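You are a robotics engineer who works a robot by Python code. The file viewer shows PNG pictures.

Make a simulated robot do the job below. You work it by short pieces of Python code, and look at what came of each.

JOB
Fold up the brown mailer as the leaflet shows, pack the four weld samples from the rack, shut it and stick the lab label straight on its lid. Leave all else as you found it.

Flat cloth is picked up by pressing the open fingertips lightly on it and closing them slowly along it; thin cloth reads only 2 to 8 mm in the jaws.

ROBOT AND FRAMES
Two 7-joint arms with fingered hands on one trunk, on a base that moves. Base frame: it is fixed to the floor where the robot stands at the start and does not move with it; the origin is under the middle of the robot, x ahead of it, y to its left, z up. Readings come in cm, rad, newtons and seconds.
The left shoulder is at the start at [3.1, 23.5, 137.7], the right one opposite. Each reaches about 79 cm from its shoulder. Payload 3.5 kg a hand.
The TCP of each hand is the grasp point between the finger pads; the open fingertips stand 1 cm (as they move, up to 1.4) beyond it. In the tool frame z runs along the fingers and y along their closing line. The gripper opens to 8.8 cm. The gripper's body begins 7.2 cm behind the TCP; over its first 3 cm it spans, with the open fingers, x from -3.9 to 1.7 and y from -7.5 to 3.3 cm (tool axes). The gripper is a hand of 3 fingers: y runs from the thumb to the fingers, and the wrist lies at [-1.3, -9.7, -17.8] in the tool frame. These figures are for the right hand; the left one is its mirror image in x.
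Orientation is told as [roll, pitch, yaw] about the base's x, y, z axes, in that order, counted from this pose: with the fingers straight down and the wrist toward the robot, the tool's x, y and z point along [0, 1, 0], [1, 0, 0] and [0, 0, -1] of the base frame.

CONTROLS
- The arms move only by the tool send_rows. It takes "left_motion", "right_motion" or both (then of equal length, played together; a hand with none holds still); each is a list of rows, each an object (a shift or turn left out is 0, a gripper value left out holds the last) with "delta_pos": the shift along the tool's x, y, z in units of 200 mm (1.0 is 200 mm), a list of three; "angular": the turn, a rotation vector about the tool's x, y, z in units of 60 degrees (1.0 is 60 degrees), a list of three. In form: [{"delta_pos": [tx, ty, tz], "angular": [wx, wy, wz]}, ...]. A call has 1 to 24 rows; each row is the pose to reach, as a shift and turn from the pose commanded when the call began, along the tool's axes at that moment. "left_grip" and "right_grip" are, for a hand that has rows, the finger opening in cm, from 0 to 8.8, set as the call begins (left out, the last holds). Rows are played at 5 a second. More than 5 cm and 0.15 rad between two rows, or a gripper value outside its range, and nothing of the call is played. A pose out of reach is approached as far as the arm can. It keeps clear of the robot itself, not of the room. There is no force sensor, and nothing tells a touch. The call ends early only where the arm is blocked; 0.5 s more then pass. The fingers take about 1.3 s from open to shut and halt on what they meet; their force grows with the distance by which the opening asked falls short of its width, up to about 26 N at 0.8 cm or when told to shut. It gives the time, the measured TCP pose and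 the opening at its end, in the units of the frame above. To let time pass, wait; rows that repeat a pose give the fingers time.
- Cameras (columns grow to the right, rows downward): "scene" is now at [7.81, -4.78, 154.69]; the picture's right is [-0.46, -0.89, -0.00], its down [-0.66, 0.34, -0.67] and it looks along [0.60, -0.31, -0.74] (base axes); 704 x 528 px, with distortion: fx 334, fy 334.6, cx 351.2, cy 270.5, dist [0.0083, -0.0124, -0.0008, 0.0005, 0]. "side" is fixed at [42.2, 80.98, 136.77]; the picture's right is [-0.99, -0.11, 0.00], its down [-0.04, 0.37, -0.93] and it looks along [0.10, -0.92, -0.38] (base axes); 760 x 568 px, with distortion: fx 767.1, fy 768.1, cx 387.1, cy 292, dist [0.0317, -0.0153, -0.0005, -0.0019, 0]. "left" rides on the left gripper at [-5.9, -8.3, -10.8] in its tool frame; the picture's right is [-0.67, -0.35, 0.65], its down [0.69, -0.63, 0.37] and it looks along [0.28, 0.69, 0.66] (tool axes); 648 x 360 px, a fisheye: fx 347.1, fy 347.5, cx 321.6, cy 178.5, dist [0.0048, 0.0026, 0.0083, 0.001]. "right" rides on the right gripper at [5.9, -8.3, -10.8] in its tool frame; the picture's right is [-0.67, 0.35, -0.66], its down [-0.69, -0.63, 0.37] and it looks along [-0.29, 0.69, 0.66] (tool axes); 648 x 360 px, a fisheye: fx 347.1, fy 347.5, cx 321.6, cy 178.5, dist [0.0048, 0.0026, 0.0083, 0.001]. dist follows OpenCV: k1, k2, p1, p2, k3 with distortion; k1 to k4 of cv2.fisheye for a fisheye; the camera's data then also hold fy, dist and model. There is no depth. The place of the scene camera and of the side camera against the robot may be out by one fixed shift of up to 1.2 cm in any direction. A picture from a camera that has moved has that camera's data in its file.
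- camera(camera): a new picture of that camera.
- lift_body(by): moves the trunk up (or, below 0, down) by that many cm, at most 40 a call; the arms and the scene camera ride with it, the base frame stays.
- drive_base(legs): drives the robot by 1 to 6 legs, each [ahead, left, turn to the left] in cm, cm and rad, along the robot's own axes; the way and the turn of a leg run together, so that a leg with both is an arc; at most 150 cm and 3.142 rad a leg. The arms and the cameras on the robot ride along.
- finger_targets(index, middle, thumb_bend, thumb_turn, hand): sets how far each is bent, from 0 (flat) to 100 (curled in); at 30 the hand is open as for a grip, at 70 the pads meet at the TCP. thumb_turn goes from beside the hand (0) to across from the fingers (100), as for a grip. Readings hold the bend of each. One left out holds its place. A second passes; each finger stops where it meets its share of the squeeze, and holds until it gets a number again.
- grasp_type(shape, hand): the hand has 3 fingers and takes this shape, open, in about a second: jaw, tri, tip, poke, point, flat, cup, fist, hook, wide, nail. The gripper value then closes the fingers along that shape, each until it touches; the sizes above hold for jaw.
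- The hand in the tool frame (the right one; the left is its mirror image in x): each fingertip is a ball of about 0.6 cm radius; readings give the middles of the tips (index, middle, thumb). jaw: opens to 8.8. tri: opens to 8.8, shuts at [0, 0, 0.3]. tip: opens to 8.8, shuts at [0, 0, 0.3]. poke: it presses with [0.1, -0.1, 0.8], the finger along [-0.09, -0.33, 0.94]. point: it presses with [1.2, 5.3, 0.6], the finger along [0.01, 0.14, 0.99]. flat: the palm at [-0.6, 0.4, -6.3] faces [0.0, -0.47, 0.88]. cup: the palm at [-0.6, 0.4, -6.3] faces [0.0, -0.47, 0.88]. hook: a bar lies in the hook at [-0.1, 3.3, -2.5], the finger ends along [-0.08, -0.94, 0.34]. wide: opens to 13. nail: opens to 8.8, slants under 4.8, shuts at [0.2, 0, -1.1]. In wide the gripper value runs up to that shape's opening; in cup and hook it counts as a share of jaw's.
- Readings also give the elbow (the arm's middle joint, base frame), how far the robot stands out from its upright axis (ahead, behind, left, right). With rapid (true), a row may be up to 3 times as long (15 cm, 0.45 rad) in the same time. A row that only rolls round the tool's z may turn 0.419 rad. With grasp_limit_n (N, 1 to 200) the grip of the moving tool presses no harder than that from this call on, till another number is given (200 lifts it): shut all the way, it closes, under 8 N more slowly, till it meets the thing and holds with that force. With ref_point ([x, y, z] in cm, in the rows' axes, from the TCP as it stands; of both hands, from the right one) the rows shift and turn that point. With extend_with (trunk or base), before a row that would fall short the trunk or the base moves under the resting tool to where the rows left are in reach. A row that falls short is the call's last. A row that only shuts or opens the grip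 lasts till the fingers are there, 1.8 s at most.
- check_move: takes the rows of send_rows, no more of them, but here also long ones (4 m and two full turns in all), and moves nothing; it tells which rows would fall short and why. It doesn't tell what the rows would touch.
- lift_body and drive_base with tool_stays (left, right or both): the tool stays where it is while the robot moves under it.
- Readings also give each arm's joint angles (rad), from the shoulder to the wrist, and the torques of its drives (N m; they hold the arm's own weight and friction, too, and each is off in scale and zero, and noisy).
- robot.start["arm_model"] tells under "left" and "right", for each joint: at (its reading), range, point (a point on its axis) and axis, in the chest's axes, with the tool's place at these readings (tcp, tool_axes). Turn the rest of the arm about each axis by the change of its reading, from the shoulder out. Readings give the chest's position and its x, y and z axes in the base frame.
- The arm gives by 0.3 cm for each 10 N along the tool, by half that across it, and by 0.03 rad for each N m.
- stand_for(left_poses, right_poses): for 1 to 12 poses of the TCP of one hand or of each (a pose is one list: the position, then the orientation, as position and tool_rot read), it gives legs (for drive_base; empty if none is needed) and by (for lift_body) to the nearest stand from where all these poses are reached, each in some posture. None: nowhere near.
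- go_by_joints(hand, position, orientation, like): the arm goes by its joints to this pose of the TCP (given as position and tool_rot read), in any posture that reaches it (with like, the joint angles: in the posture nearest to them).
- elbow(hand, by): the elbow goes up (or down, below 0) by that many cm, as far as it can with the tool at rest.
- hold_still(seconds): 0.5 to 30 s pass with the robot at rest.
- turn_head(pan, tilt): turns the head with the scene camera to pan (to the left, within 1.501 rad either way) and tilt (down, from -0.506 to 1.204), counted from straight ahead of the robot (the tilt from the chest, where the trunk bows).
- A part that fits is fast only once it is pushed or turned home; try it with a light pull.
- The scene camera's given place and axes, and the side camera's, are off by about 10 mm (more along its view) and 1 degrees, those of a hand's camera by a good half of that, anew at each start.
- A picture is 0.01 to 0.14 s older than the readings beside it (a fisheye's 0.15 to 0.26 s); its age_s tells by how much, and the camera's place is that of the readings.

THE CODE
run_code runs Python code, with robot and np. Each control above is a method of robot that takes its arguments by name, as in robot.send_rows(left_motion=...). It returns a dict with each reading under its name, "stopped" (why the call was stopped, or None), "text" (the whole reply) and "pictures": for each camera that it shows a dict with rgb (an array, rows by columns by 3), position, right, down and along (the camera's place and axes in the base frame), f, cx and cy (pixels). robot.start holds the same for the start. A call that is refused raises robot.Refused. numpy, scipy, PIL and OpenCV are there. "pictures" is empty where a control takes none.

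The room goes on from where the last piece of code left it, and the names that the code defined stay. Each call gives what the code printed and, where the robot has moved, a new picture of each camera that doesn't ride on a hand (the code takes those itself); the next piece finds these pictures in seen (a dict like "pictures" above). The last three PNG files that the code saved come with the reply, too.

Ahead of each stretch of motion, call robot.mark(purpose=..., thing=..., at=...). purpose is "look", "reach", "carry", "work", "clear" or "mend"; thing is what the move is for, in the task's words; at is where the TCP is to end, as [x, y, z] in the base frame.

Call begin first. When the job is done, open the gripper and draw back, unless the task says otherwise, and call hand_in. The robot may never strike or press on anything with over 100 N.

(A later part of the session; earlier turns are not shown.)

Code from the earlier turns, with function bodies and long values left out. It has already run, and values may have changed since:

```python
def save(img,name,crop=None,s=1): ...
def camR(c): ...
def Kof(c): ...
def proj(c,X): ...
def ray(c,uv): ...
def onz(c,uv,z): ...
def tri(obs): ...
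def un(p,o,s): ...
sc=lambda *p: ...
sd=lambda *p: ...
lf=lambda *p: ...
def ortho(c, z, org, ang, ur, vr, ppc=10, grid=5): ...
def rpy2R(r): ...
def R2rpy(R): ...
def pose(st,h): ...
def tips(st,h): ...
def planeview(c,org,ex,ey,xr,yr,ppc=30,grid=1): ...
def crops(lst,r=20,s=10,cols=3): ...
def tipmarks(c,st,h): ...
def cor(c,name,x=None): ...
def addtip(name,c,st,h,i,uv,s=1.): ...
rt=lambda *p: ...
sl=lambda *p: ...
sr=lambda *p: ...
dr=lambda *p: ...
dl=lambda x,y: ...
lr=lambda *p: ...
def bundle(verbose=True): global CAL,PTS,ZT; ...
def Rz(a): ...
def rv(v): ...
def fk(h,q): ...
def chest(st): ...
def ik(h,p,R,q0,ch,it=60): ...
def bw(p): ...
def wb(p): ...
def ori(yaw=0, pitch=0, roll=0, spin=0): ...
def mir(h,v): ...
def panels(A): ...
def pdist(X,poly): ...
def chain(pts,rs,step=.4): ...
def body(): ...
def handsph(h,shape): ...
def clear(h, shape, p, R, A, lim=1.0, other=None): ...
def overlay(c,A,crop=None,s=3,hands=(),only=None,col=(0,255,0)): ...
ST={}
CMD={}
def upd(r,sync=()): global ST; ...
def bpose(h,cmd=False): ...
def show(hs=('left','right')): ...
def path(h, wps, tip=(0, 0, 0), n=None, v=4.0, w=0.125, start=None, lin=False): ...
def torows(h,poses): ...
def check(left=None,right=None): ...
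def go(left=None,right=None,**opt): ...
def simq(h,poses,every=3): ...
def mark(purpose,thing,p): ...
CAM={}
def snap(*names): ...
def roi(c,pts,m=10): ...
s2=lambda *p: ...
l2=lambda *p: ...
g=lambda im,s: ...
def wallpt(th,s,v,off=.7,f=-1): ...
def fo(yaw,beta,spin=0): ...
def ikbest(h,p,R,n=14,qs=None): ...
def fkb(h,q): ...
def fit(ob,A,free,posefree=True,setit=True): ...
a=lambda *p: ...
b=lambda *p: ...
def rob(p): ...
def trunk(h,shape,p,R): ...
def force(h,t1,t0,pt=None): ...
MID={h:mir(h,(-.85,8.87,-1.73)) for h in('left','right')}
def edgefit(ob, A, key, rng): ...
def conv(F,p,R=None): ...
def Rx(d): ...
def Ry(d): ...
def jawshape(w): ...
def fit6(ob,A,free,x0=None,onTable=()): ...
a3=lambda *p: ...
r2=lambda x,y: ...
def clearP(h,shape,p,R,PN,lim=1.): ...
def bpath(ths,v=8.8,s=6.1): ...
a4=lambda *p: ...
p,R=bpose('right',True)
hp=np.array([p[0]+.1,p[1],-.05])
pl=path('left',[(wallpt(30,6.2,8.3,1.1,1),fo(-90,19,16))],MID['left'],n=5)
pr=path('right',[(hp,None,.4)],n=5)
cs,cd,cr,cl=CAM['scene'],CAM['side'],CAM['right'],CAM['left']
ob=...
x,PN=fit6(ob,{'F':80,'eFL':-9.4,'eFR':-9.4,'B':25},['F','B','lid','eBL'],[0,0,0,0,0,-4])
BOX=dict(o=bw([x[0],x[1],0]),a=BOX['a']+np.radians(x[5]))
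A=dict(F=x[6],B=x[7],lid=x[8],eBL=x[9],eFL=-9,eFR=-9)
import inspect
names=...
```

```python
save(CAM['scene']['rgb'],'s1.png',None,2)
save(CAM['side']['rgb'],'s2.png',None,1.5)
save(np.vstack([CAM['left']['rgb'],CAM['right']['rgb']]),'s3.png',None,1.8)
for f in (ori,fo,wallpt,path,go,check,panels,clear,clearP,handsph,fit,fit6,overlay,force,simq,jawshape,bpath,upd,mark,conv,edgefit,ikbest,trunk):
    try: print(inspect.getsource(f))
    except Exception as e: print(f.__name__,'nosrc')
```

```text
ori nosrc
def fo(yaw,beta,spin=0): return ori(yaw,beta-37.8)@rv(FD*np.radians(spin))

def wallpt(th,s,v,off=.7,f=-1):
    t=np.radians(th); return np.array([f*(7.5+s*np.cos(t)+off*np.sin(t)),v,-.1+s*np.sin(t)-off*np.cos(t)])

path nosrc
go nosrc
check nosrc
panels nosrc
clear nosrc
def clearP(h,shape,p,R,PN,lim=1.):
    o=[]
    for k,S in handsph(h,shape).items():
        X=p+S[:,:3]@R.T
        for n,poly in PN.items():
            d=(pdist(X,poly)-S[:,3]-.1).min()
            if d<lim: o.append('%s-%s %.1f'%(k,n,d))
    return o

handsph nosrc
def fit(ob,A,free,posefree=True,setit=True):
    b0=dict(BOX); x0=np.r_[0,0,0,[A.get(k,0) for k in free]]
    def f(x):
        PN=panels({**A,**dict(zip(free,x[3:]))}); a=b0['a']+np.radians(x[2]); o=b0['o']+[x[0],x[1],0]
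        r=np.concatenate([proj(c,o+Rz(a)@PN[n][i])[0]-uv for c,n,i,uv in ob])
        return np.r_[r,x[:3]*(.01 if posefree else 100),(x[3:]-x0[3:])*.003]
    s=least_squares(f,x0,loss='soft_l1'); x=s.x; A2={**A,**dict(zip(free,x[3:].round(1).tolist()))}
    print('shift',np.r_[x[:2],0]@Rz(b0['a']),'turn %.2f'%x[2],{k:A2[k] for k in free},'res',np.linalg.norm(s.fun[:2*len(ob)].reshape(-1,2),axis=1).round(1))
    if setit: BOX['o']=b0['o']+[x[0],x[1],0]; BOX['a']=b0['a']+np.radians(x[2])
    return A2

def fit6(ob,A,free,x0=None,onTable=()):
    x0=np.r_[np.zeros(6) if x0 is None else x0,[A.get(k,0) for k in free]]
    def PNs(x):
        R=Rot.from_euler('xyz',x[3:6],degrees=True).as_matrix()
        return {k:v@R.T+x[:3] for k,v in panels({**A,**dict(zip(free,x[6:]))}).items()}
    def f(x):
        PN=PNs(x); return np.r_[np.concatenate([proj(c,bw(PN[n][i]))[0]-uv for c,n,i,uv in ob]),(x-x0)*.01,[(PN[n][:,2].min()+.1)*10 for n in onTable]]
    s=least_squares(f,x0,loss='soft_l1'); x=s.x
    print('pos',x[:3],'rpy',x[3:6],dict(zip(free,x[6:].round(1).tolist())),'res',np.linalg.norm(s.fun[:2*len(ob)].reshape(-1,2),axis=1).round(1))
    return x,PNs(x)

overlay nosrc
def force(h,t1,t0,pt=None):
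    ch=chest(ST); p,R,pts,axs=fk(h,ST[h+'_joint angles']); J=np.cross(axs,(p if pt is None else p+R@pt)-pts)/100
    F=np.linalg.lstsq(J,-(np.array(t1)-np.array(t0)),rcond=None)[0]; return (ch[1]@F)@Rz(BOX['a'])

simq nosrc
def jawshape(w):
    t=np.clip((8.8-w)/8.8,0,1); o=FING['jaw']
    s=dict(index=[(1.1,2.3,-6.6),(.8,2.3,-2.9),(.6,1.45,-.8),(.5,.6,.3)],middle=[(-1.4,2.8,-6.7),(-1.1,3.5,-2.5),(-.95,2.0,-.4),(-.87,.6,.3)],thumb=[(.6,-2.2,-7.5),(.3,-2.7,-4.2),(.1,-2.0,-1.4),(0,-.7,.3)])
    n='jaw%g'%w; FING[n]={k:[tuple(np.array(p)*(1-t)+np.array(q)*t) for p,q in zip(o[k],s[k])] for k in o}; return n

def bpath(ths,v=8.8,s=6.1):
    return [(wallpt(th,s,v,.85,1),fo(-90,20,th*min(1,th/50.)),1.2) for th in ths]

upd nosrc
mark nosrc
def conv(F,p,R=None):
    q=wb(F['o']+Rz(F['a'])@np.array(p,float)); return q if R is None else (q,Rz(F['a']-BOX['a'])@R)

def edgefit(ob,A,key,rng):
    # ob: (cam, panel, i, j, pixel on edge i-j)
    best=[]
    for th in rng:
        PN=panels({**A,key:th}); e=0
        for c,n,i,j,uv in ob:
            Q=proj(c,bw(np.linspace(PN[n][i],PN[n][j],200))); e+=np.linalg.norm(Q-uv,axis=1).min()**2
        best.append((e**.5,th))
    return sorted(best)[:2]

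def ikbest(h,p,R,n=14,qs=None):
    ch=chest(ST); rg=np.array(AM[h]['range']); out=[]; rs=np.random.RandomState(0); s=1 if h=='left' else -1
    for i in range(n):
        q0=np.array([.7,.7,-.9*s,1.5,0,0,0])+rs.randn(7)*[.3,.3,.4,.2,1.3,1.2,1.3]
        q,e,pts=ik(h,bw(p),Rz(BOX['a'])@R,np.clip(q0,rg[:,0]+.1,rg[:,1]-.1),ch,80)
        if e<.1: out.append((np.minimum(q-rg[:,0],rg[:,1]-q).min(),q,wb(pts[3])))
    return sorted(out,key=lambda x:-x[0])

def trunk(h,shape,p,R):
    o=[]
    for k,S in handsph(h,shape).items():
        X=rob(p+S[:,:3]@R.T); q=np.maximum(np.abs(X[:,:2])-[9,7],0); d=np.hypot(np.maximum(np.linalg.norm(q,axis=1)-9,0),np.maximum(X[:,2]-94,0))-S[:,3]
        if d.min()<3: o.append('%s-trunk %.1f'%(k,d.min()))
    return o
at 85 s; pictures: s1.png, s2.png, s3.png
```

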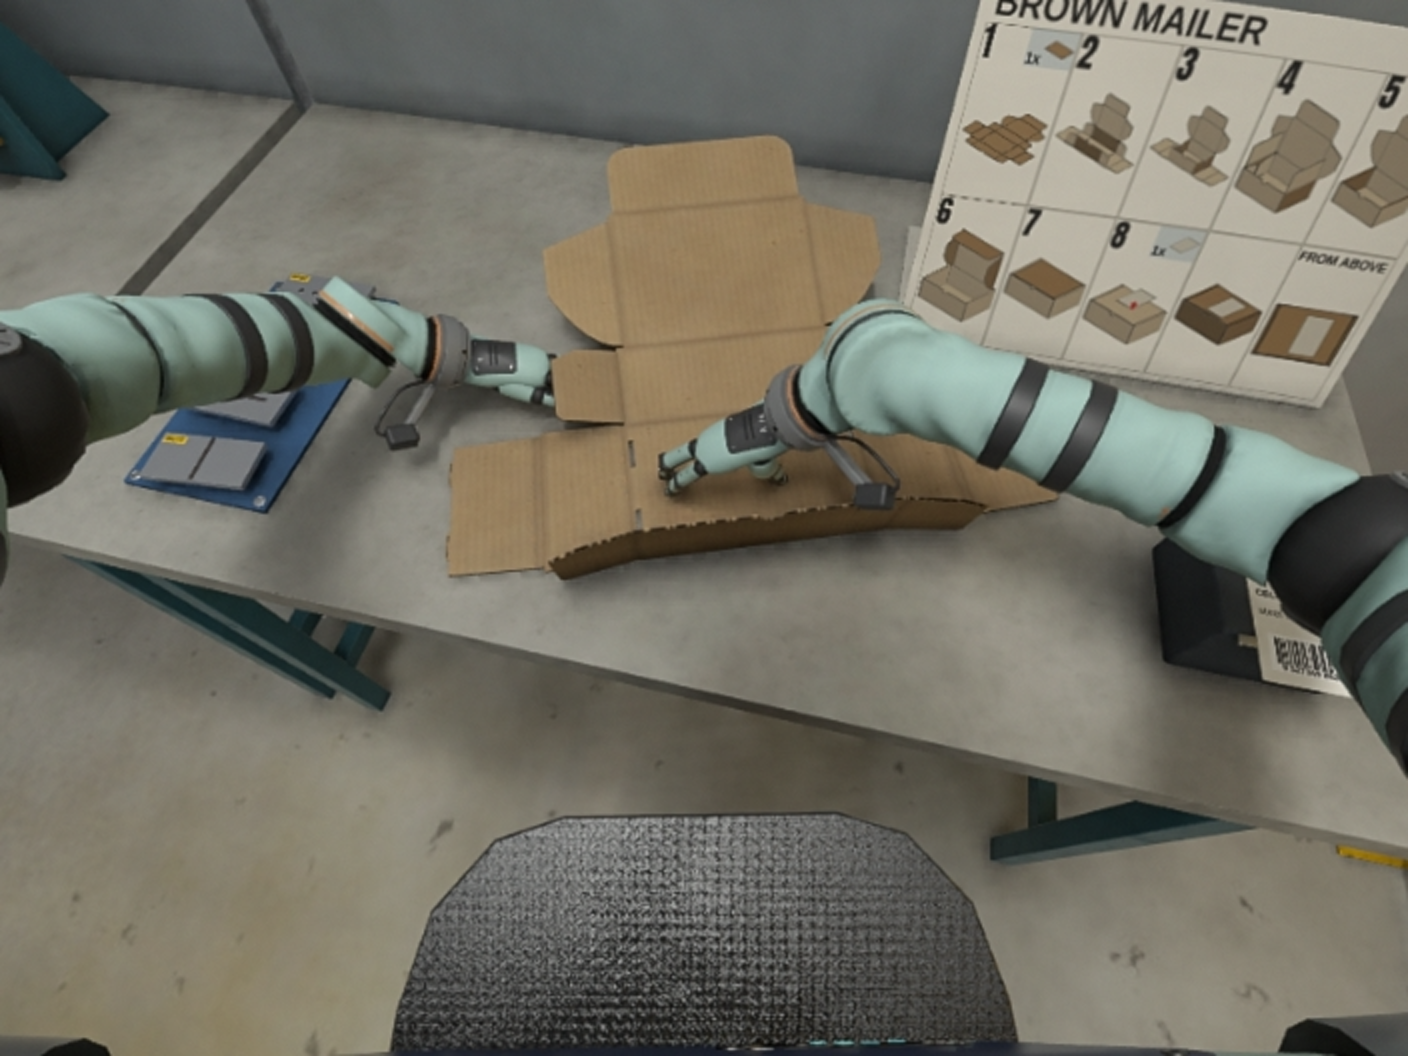

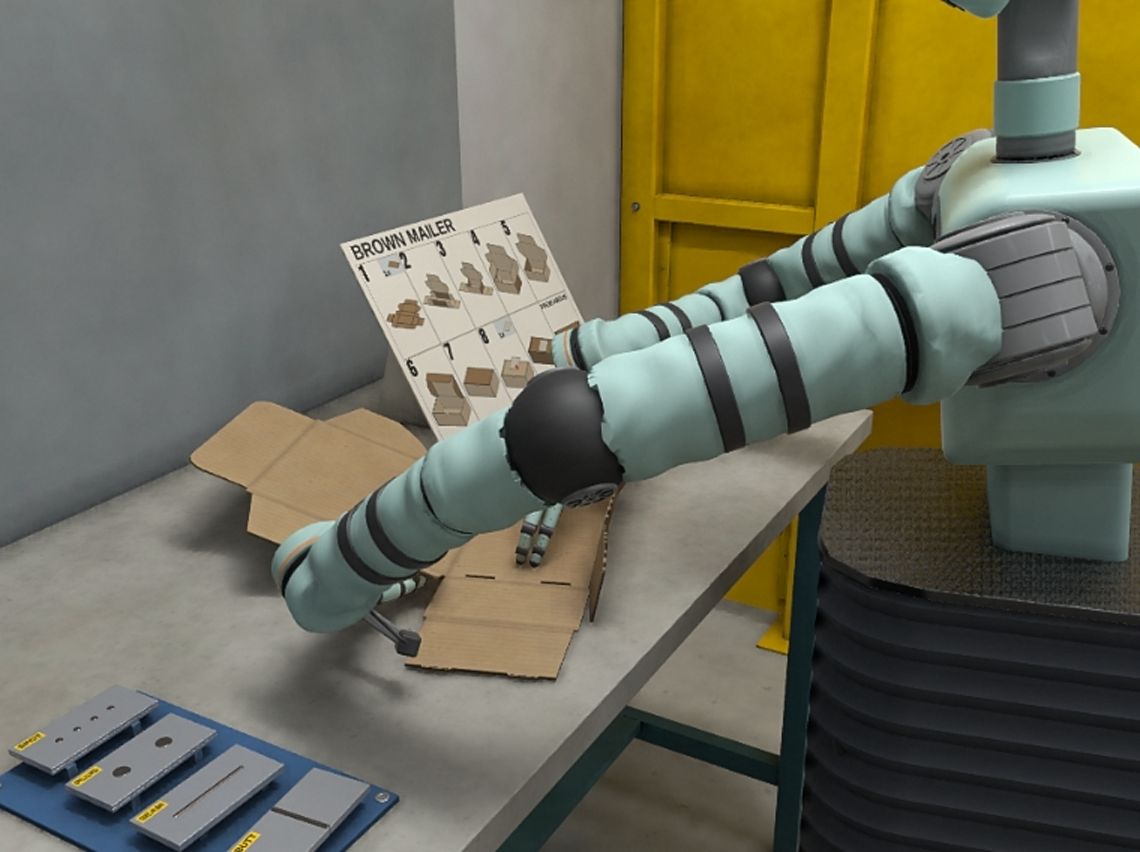

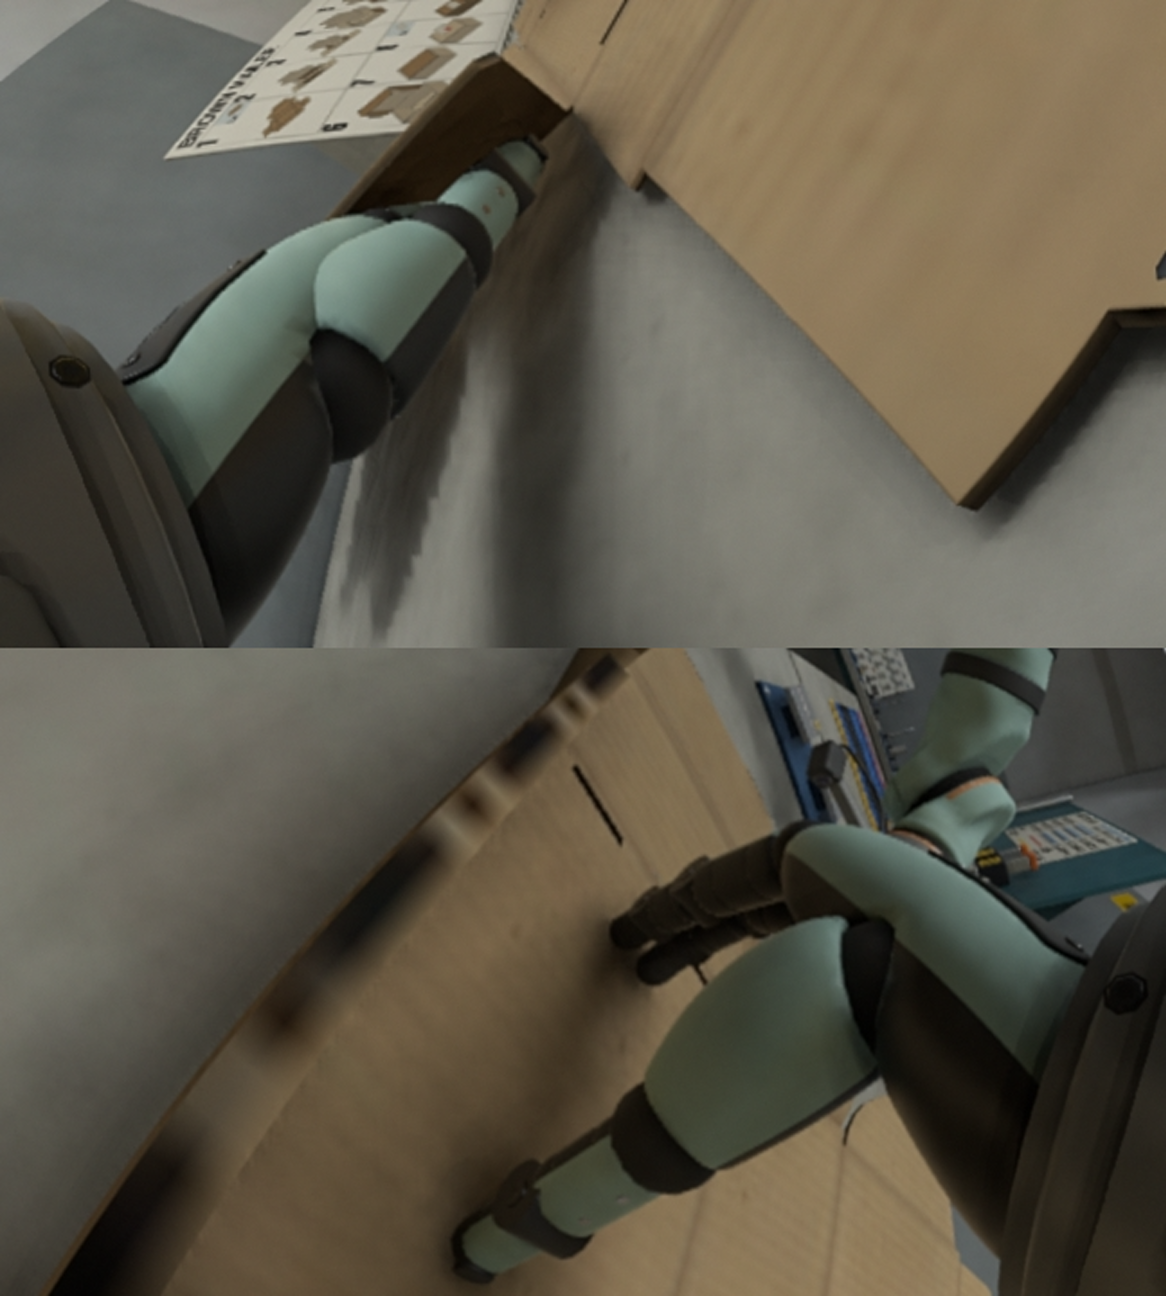

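```python
print(bpose('left',True)[0], CMD['left'][0] if 'left' in CMD else None)
p,R=bpose('left',True); print('cmd tip',p+R@MID['left'])
wps=bpath([35,45],8.8)+bpath([55,65,75,85,95],8.0)
L=path('left',wps,tip=MID['left'])
print(len(L))
simq('left',L,2)
check(left=L)
for th in (35,55,75,95,115,130,138):
    (q,R,_),=bpath([th],8.0); pp=q-R@MID['left']
    print(th,q.round(1),pp.round(1),clear('left','flat',pp,R,{**A,'B':th,'lid':-8,'eBL':20},1.0))
    pr,Rr=bpose('right')
    print('   R',clear('right','jaw',pr,Rr,{**A,'B':th,'lid':-8,'eBL':20},1.0))
```

```text
[13.19 17.86 -2.42] [ 72.88 -14.9   77.9 ]
cmd tip [12.92  9.96  2.05]
12
left 0 [ 1.32  0.62 -1.83  0.75 -0.14  0.92  0.57] e0.0 elb [-11.  39.  28.] wr [12. 32. 12.]
left 2 [ 1.32  0.63 -1.78  0.75 -0.18  0.92  0.36] e0.0 elb [-11.  39.  28.] wr [12. 31. 13.]
left 4 [ 1.3   0.69 -1.69  0.87 -0.18  0.8   0.16] e0.0 elb [-11.  41.  28.] wr [11. 31. 13.]
left 6 [ 1.27  0.74 -1.58  0.99 -0.2   0.7  -0.04] e0.0 elb [-11.  43.  28.] wr [10. 31. 14.]
left 8 [ 1.21  0.8  -1.47  1.12 -0.23  0.62 -0.25] e0.0 elb [-12.  45.  28.] wr [ 9. 31. 15.]
left 10 [ 1.14  0.84 -1.36  1.23 -0.27  0.58 -0.47] e0.0 elb [-13.  47.  27.] wr [ 7. 31. 15.]
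left 11 [ 1.09  0.86 -1.3   1.27 -0.3   0.57 -0.58] e0.0 elb [-14.  47.  26.] wr [ 6. 31. 15.]
check n=12: every row is in reach
left fingertips at the last pose, as now bent (base frame): [[68.2, -23.1, 85.0], [67.8, -24.6, 86.5], [68.6, -18.7, 84.1]]
35 [13.   8.   2.7] [15.  15.8 -1.4] ['palm-eBL -1.1', 'index-B -0.7', 'index-eBL -0.8', 'middle-B -0.8', 'middle-lid 0.2', 'middle-eBL -0.8', 'middle-dL 0.3', 'thumb-eBL -0.7']
   R ['cam-F 0.8', 'index-base -0.0', 'index-table 0.2', 'middle-base 0.2', 'middle-table 0.4', 'thumb-base -0.0', 'thumb-table 0.2']
55 [11.7  8.   4.4] [16.8 15.2  2.1] ['palm-eBL -0.0', 'index-B -0.2', 'index-eBL -0.2', 'middle-B -0.6', 'middle-lid -0.0', 'middle-eBL -0.6', 'middle-dL -0.1', 'thumb-eBL 0.6']
   R ['cam-F 0.8', 'index-base -0.0', 'index-table 0.2', 'middle-base 0.2', 'middle-table 0.4', 'thumb-base -0.0', 'thumb-table 0.2']
75 [9.9 8.  5.6] [16.3 14.5  5.2] ['palm-eBL 0.9', 'palm-dL 0.6', 'index-B 0.1', 'index-eBL 0.1', 'middle-B -0.2', 'middle-lid 0.0', 'middle-eBL -0.2', 'middle-dL -0.2']
   R ['cam-F 0.8', 'index-base -0.0', 'index-table 0.2', 'middle-base 0.2', 'middle-table 0.4', 'thumb-base -0.0', 'thumb-table 0.2']
95 [7.8 8.  6.1] [14.7 13.7  7.8] ['palm-dL 0.6', 'index-B 0.4', 'index-eBL 0.4', 'middle-B 0.1', 'middle-lid 0.3', 'middle-eBL 0.1', 'middle-dL 0.2']
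   R ['cam-F 0.8', 'index-base -0.0', 'index-table 0.2', 'middle-base 0.2', 'middle-table 0.4', 'thumb-base -0.0', 'thumb-table 0.2']
115 [5.7 8.  5.8] [12.2 12.9  9.8] ['index-B 0.6', 'index-eBL 0.8', 'middle-B 0.2', 'middle-lid 0.6', 'middle-eBL 0.5', 'middle-dL 0.7']
   R ['wrist-lid -0.1', 'wrist-tuck -0.0', 'wrist-dR 0.6', 'cam-F 0.8', 'index-base -0.0', 'index-table 0.2', 'middle-base 0.2', 'middle-table 0.4', 'thumb-base -0.0', 'thumb-table 0.2']
130 [4.2 8.  5.1] [10.  12.3 10.7] ['index-B 0.6', 'index-eBL 1.0', 'middle-B 0.2', 'middle-lid 0.8', 'middle-eBL 0.7', 'middle-dL 0.9']
   R ['flange-lid -1.2', 'wrist-lid -5.4', 'wrist-tuck -5.3', 'wrist-dR -2.5', 'palm-lid 0.6', 'cam-F 0.8', 'index-base -0.0', 'index-table 0.2', 'middle-base 0.2', 'middle-table 0.4', 'thumb-base -0.0', 'thumb-table 0.2']
138 [3.5 8.  4.6] [ 8.7 12.1 10.9] ['index-B 0.7', 'middle-B 0.2', 'middle-lid 0.9', 'middle-eBL 0.8']
   R ['flange-lid -1.2', 'wrist-lid -2.3', 'wrist-tuck -2.3', 'wrist-dR -1.1', 'palm-lid -1.3', 'cam-F 0.8', 'cam-lid -0.0', 'index-base -0.0', 'index-table 0.2', 'middle-base 0.2', 'middle-lid -0.1', 'middle-table 0.4', 'thumb-base -0.0', 'thumb-lid 1.0', 'thumb-table 0.2']
at 85 s; pictures: scene, side
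```

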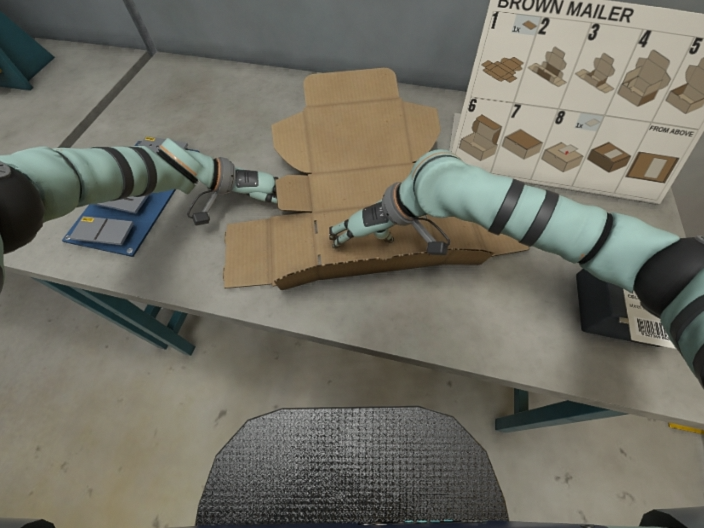

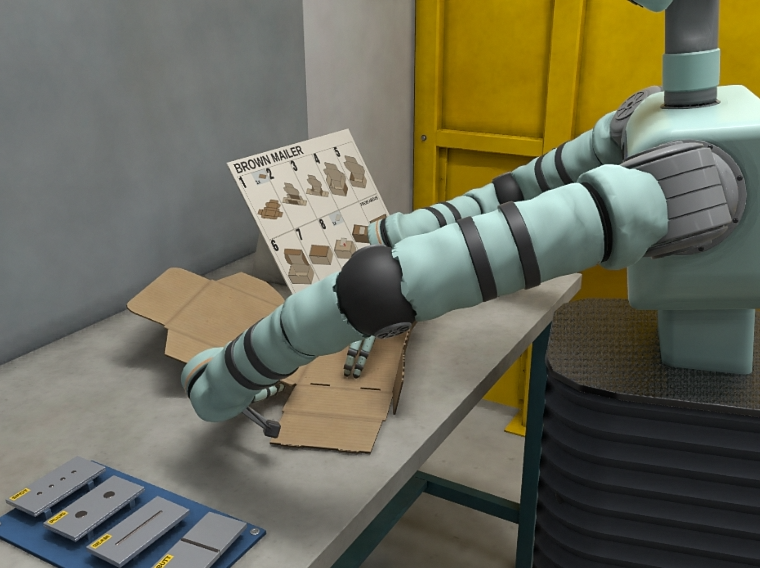

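```python
mark('work','back wall of the mailer',L[-1][0])
t0=ST['left_joint torques'] if 'left_joint torques' in ST else None
go(left=L)
show()
snap('scene','side','left','right')
A.update(B=92,lid=-8,eBL=15)
save(CAM['scene']['rgb'],'s1.png',(150,20,540,320),3.6)
save(np.vstack([CAM['left']['rgb'],CAM['right']['rgb']]),'s3.png',None,1.8)
print([k for k in ST.keys()])
```

```text
left flat tcp [14.91 13.78  7.99] err [0.24 0.11 0.14] 0.006 w 0.0 bend [0.0, 1.0, 32.0, 0.0]
   tips [[8.33, 9.43, 4.74], [8.27, 8.0, 6.22], [9.11, 13.84, 3.84]] tool [[-0.98, 8.2, -2.15], [0.9, 8.8, -1.56], [-3.4, 4.81, -4.03]] 
   q [1.105, 0.862, -1.316, 1.272, -0.265, 0.565, -0.597] elbow [-14.26  47.28  26.79]
right jaw tcp [-1.17  2.85  0.85] err [0.2 0.2 0.9] 0.033 w 7.87 bend [35.0, 30.0, 36.0, 98.0]
   tips [[-1.4, 7.26, 0.5], [-0.08, 7.83, 0.89], [-1.33, -2.14, 0.63]] tool [[0.51, 4.39, 0.38], [-0.84, 5.02, 0.34], [-0.03, -5.0, 0.07]] 
   q [0.932, 0.646, -1.007, 1.632, 1.541, -1.016, -0.508] elbow [-23.86 -28.45  20.34]
['stopped', 'text', 'clock', 'left_position', 'left_tool_rot', 'left_gripper_width', 'left_shape', 'left_bend', 'left_fingertips', 'left_joint angles', 'left_joint torques', 'left_elbow', 'right_position', 'right_tool_rot', 'right_gripper_width', 'right_shape', 'right_bend', 'right_fingertips', 'right_joint angles', 'right_joint torques', 'right_elbow', 'trunk travel left (down, up)', 'robot x, y, heading', 'stands out', 'chest position', 'chest axes', 'head pan, tilt', 'arm_model', 'taken', "left joints allow a turn about the tool's z of", "right joints allow a turn about the tool's z of"]
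at 88 s; pictures: scene, side, s1.png, s3.png
```

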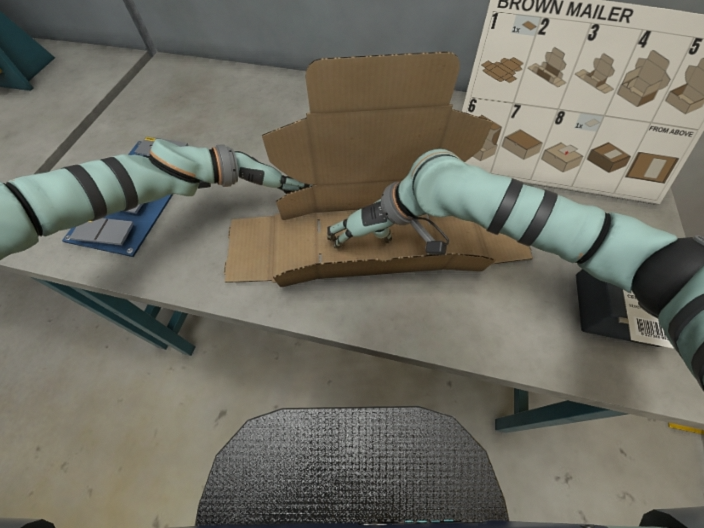

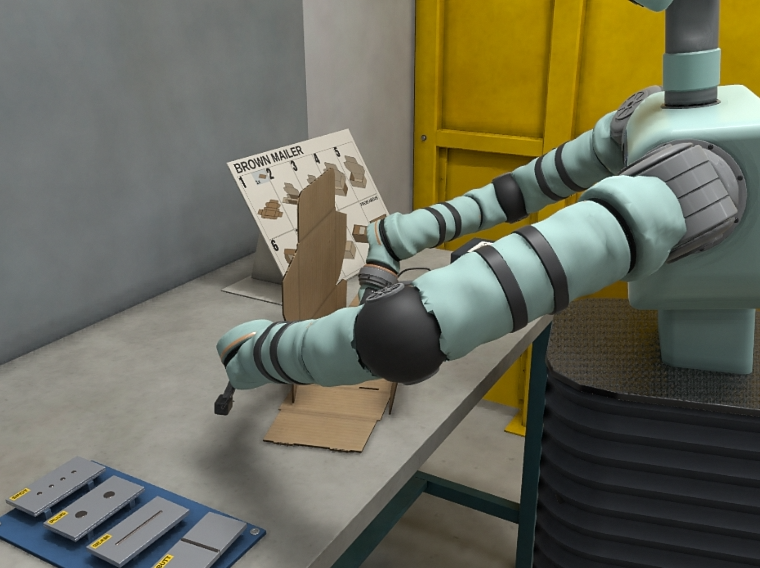

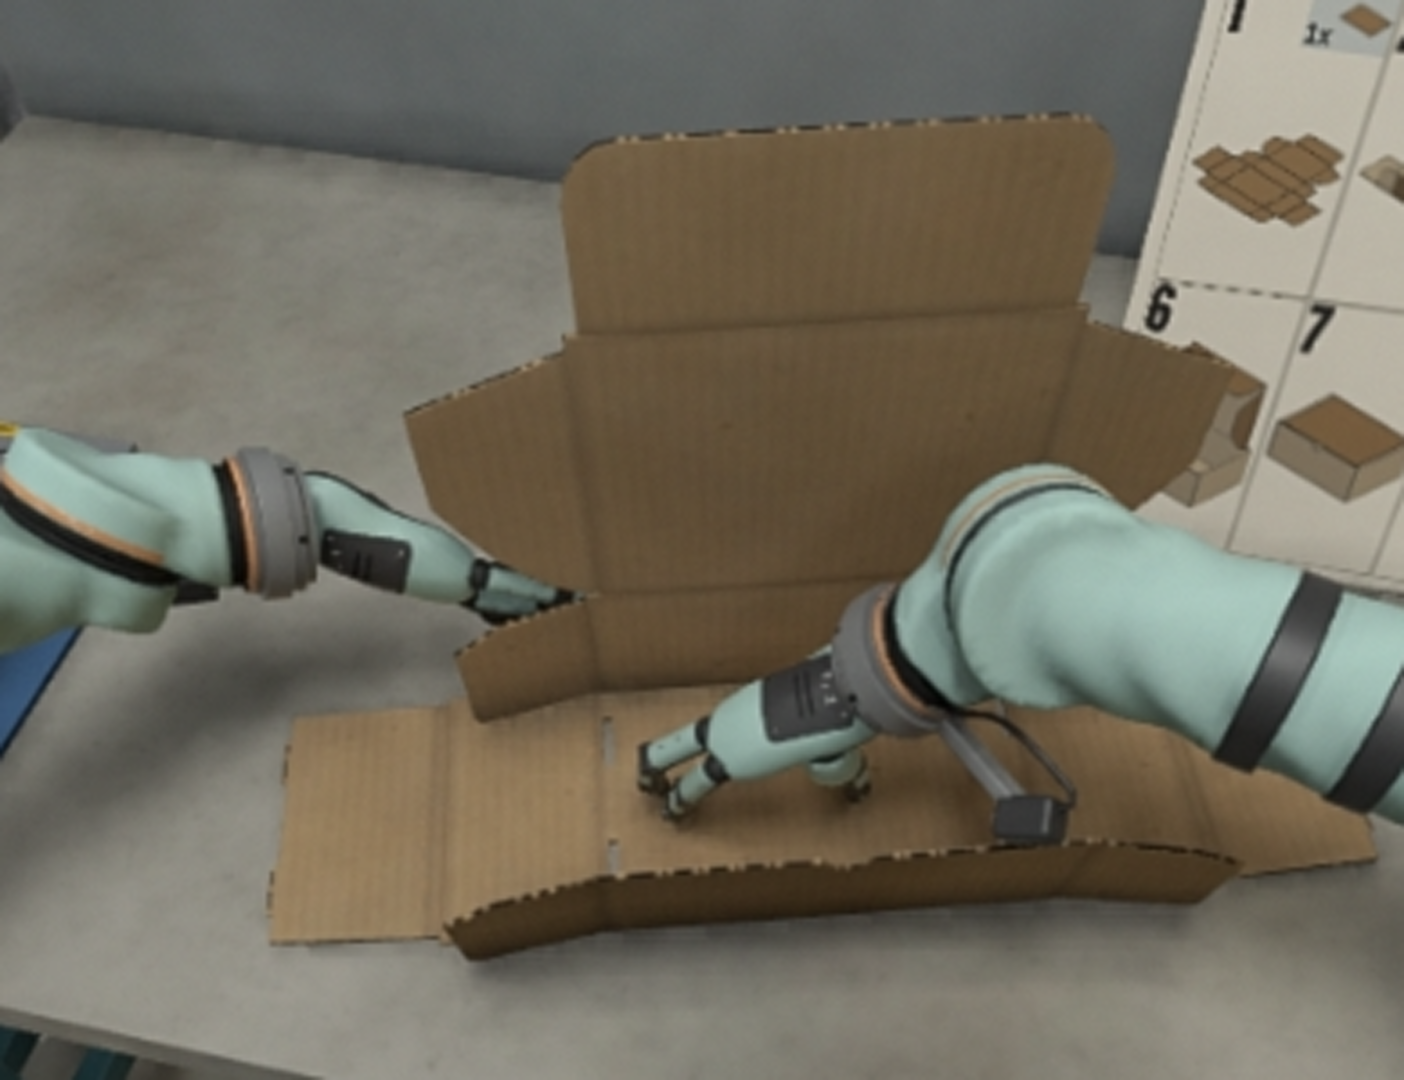

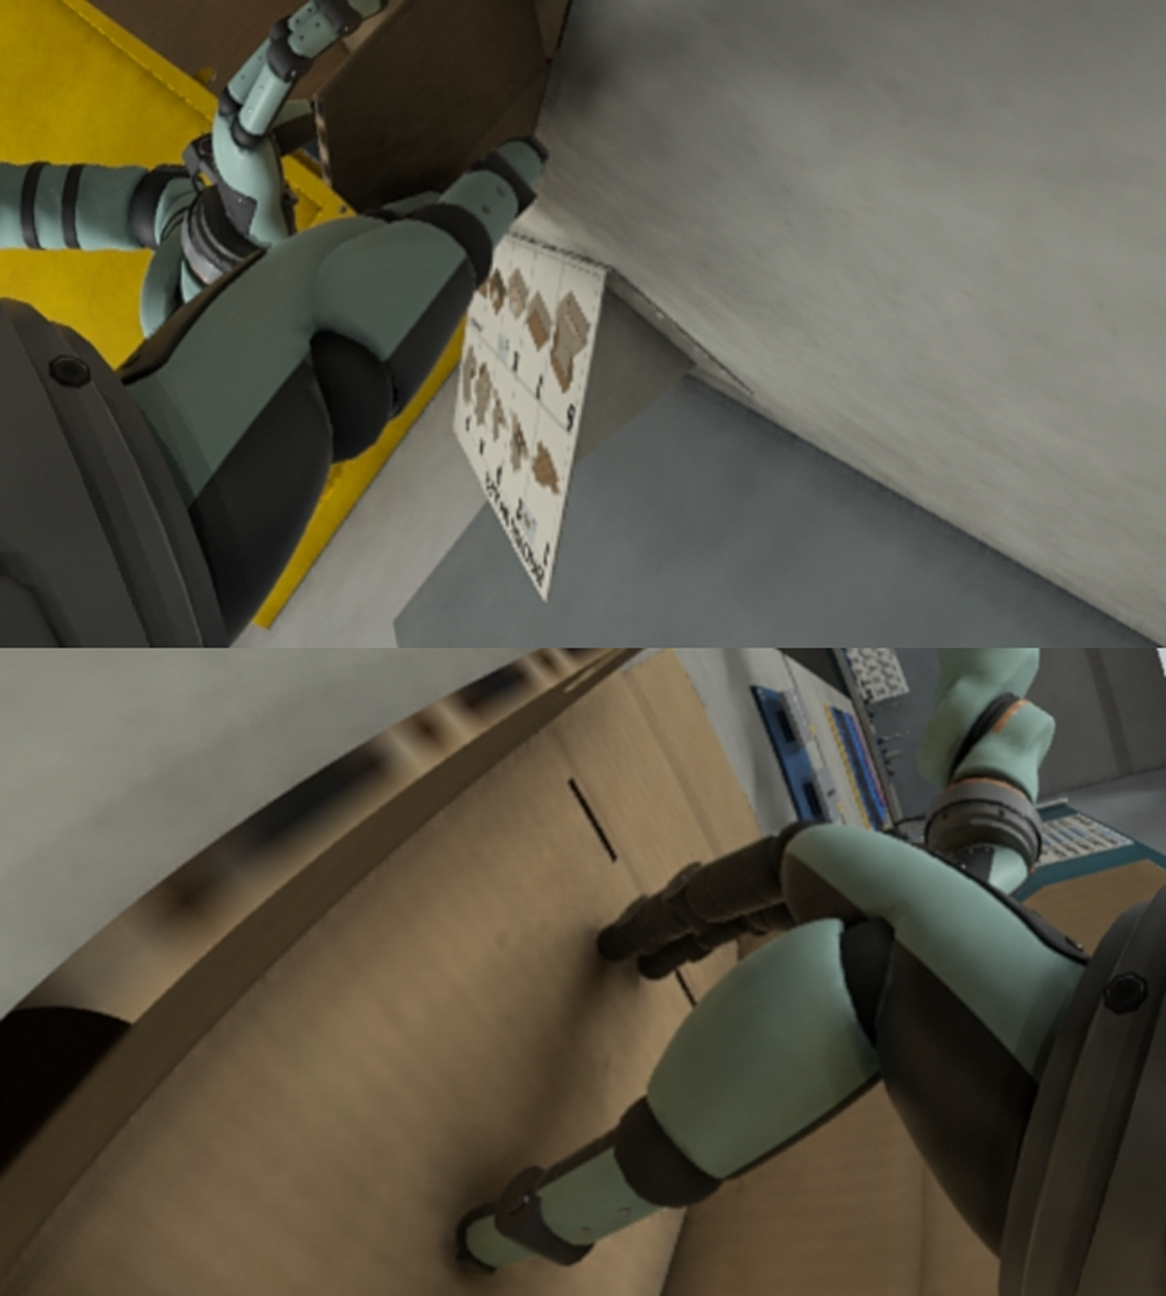

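```python
def a5(*p): return un(p,(150,20),3.6)
c=CAM['scene']; s=CAM['side']
ob=[(c,'iL',2,a5(295,716)),(c,'iL',3,a5(270,943)),(c,'iR',3,a5(1377,859)),(c,'F',2,a5(604,877)),(c,'lid',1,a5(594,596)),(c,'eBL',2,a5(457,655)),(c,'eBL',1,a5(479,721)),
(c,'eFL',2,a5(445,925)),(c,'eFL',1,a5(472,961)),(c,'eFR',2,a5(1240,860)),(c,'eFR',1,a5(1198,903)),(c,'lid',2,a5(566,338)),(c,'lid',3,a5(1086,305)),
(s,'iL',2,np.array([263,441.])),(s,'iL',3,np.array([360,453.]))]
A=fit(ob,A,['F','B','lid','eBL','eFL','eFR'])
print(BOX); show()
save(overlay(c,A,(150,20,540,320),3.6) if False else c['rgb'],'s1.png',(150,20,540,320),1)
o=overlay(c,A,(150,20,540,320),3.6); print(type(o))
```

```text
shift [-0.33 -0.35  0.  ] turn -2.88 {'F': 79.8, 'B': 93.5, 'lid': -2.1, 'eBL': 13.9, 'eFL': -9.1, 'eFR': -8.0} res [1.6 1.  1.6 1.9 1.7 0.7 0.8 0.1 0.6 0.9 0.9 0.5 1.  0.7 1.5]
{'o': array([ 58.69, -32.6 ,  80.32]), 'a': np.float64(-0.08732395268093368)}
left flat tcp [14.51 14.88  7.99] err [0.24 0.12 0.14] 0.006 w 0.0 bend [0.0, 1.0, 32.0, 0.0]
   tips [[8.16, 10.2, 4.74], [8.17, 8.77, 6.22], [8.72, 14.65, 3.84]] tool [[-0.98, 8.2, -2.15], [0.9, 8.8, -1.56], [-3.4, 4.81, -4.03]] 
   q [1.105, 0.862, -1.316, 1.272, -0.265, 0.565, -0.597] elbow [-16.3   46.87  26.79]
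right jaw tcp [-1.    3.15  0.85] err [0.19 0.21 0.9 ] 0.033 w 7.87 bend [35.0, 30.0, 36.0, 98.0]
   tips [[-1.45, 7.55, 0.5], [-0.16, 8.18, 0.89], [-0.9, -1.84, 0.63]] tool [[0.51, 4.39, 0.38], [-0.84, 5.02, 0.34], [-0.03, -5.0, 0.07]] 
   q [0.932, 0.646, -1.007, 1.632, 1.541, -1.016, -0.508] elbow [-22.09 -29.25  20.34]
<class 'numpy.ndarray'>
at 88 s; pictures: s1.png
```

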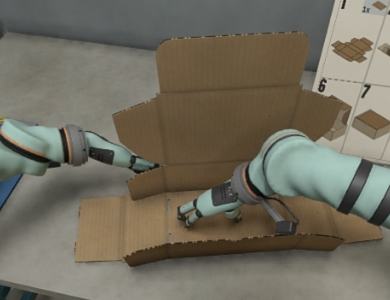

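```python
pr,Rr=bpose('right')
def lidlim(th):
    for l in range(0,-80,-2):
        o=[x for x in clear('right','jaw',pr,Rr,{**A,'B':th,'lid':l},0.0) if any(k in x for k in('-lid','-tuck','-dR','-dL'))]
        if not o: return l
for th in (105,115,125,135,140,145):
    l=lidlim(th); print('B',th,'lid',l,[x for x in clear('right','jaw',pr,Rr,{**A,'B':th,'lid':l},0.5) if 'base' not in x and 'table' not in x])
    for (yaw,beta,s,v) in ((-90,20,6.1,8),(-90,12,6.1,7),(-95,15,6.1,7)):
        q=wallpt(th,s,v,.85,1); R=fo(yaw,beta,th); pp=q-R@MID['left']
        print('    ',yaw,beta,clear('left','flat',pp,R,{**A,'B':th,'lid':l,'eBL':8},.8))
```

```text
B 105 lid 0 []
     -90 20 ['index-B 0.5', 'index-eBL 0.6', 'middle-B 0.1', 'middle-lid 0.5', 'middle-eBL 0.3', 'middle-dL 0.5']
     -90 12 ['index-B 0.5', 'index-eBL 0.5', 'middle-B 0.1', 'middle-lid 0.4', 'middle-eBL 0.2', 'middle-dL 0.5']
     -95 15 ['index-B 0.6', 'middle-B 0.2', 'middle-lid 0.7', 'middle-eBL 0.6', 'middle-dL 0.8']
B 115 lid -14 ['wrist-lid 0.3']
     -90 20 ['index-B 0.6', 'index-eBL 0.8', 'middle-B 0.2', 'middle-lid 0.6', 'middle-eBL 0.5', 'middle-dL 0.6']
     -90 12 ['index-B 0.5', 'index-eBL 0.7', 'middle-B 0.2', 'middle-lid 0.6', 'middle-eBL 0.4', 'middle-dL 0.6']
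     -95 15 ['index-B 0.6', 'middle-B 0.2', 'middle-eBL 0.8']
B 125 lid -30 ['wrist-lid 0.4']
     -90 20 ['index-B 0.6', 'middle-B 0.1', 'middle-lid 0.8', 'middle-eBL 0.7', 'middle-dL 0.7']
     -90 12 ['index-B 0.5', 'index-eBL 0.8', 'middle-B 0.1', 'middle-lid 0.7', 'middle-eBL 0.5', 'middle-dL 0.6']
     -95 15 ['index-B 0.6', 'middle-B 0.1']
B 135 lid -44 ['wrist-lid 0.1', 'wrist-tuck 0.4']
     -90 20 ['palm-dL 0.7', 'index-B 0.7', 'middle-B 0.1', 'middle-eBL 0.8', 'middle-dL 0.6']
     -90 12 ['index-B 0.6', 'middle-B 0.1', 'middle-lid 0.8', 'middle-eBL 0.6', 'middle-dL 0.6']
     -95 15 ['index-B 0.7', 'middle-B 0.1']
B 140 lid -52 ['wrist-lid 0.4']
     -90 20 ['palm-dL 0.6', 'index-B 0.7', 'middle-B 0.2', 'middle-dL 0.5']
     -90 12 ['palm-dL 0.8', 'index-B 0.6', 'middle-B 0.2', 'middle-lid 0.8', 'middle-eBL 0.7', 'middle-dL 0.6']
     -95 15 ['index-B 0.7', 'middle-B 0.2']
B 145 lid -58 ['flange-lid 0.4', 'wrist-lid 0.2', 'wrist-tuck 0.3']
     -90 20 ['palm-dL 0.5', 'index-B 0.7', 'middle-B 0.1', 'middle-dL 0.5']
     -90 12 ['palm-dL 0.7', 'index-B 0.6', 'middle-B 0.1', 'middle-lid 0.8', 'middle-eBL 0.7', 'middle-dL 0.5']
     -95 15 ['index-B 0.7', 'middle-B 0.1']
at 88 s; pictures: none, as the robot has not moved
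```

```python
def bp2(ths,v=7.5,s=6.1,yaw=-92,beta=15): return [(wallpt(th,s,v,.85,1),fo(yaw,beta,th),1.2) for th in ths]
L=path('left',bp2([104],8.2,6.1,-89,18)+bp2([113,122,131]),tip=MID['left'])
print(len(L)); simq('left',L,3)
T0={h:list(ST[h+'_joint torques']) for h in ('left','right')}
mark('work','back wall of the mailer',L[-1][0])
go(left=L)
show()
for h in T0: print(h,force(h,ST[h+'_joint torques'],T0[h]))
snap('scene','side','left','right')
save(CAM['scene']['rgb'],'s1.png',(150,20,540,320),3.6)
save(np.vstack([CAM['left']['rgb'],CAM['right']['rgb']]),'s3.png',None,1.8)
```

```text
6
left 0 [ 1.06  0.84 -1.26  1.26 -0.3   0.62 -0.73] e0.0 elb [-17.  47.  25.] wr [ 5. 32. 14.]
left 3 [ 0.96  0.76 -1.12  1.2  -0.39  0.82 -1.13] e0.0 elb [-18.  46.  22.] wr [ 5. 31. 12.]
left 5 [ 0.89  0.76 -1.05  1.23 -0.45  0.87 -1.36] e0.0 elb [-19.  46.  21.] wr [ 4. 31. 11.]
left flat tcp [10.62 12.16 11.15] err [0.62 0.1  0.86] 0.007 w 0.0 bend [0.0, 3.0, 32.0, 0.0]
   tips [[6.01, 8.66, 4.87], [5.09, 7.35, 6.6], [8.19, 12.66, 4.46]] tool [[-0.98, 8.2, -2.15], [1.12, 8.48, -1.11], [-3.4, 4.81, -4.03]] 
   q [0.909, 0.764, -1.042, 1.225, -0.454, 0.883, -1.337] elbow [-18.44  45.94  21.5 ]
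right jaw tcp [-1.04  3.18  1.11] err [0.15 0.24 1.16] 0.042 w 7.65 bend [35.0, 30.0, 38.0, 98.0]
   tips [[-1.49, 7.58, 0.8], [-0.19, 8.21, 1.19], [-0.98, -1.54, 0.78]] tool [[0.51, 4.39, 0.38], [-0.84, 5.02, 0.34], [0.02, -4.73, 0.14]] 
   q [0.932, 0.651, -1.0, 1.634, 1.553, -1.014, -0.515] elbow [-22.28 -29.66  20.38]
left [12.5   2.76 13.68]
right [-1.47 -1.94  5.63]
at 90 s; pictures: scene, side, s1.png, s3.png
```

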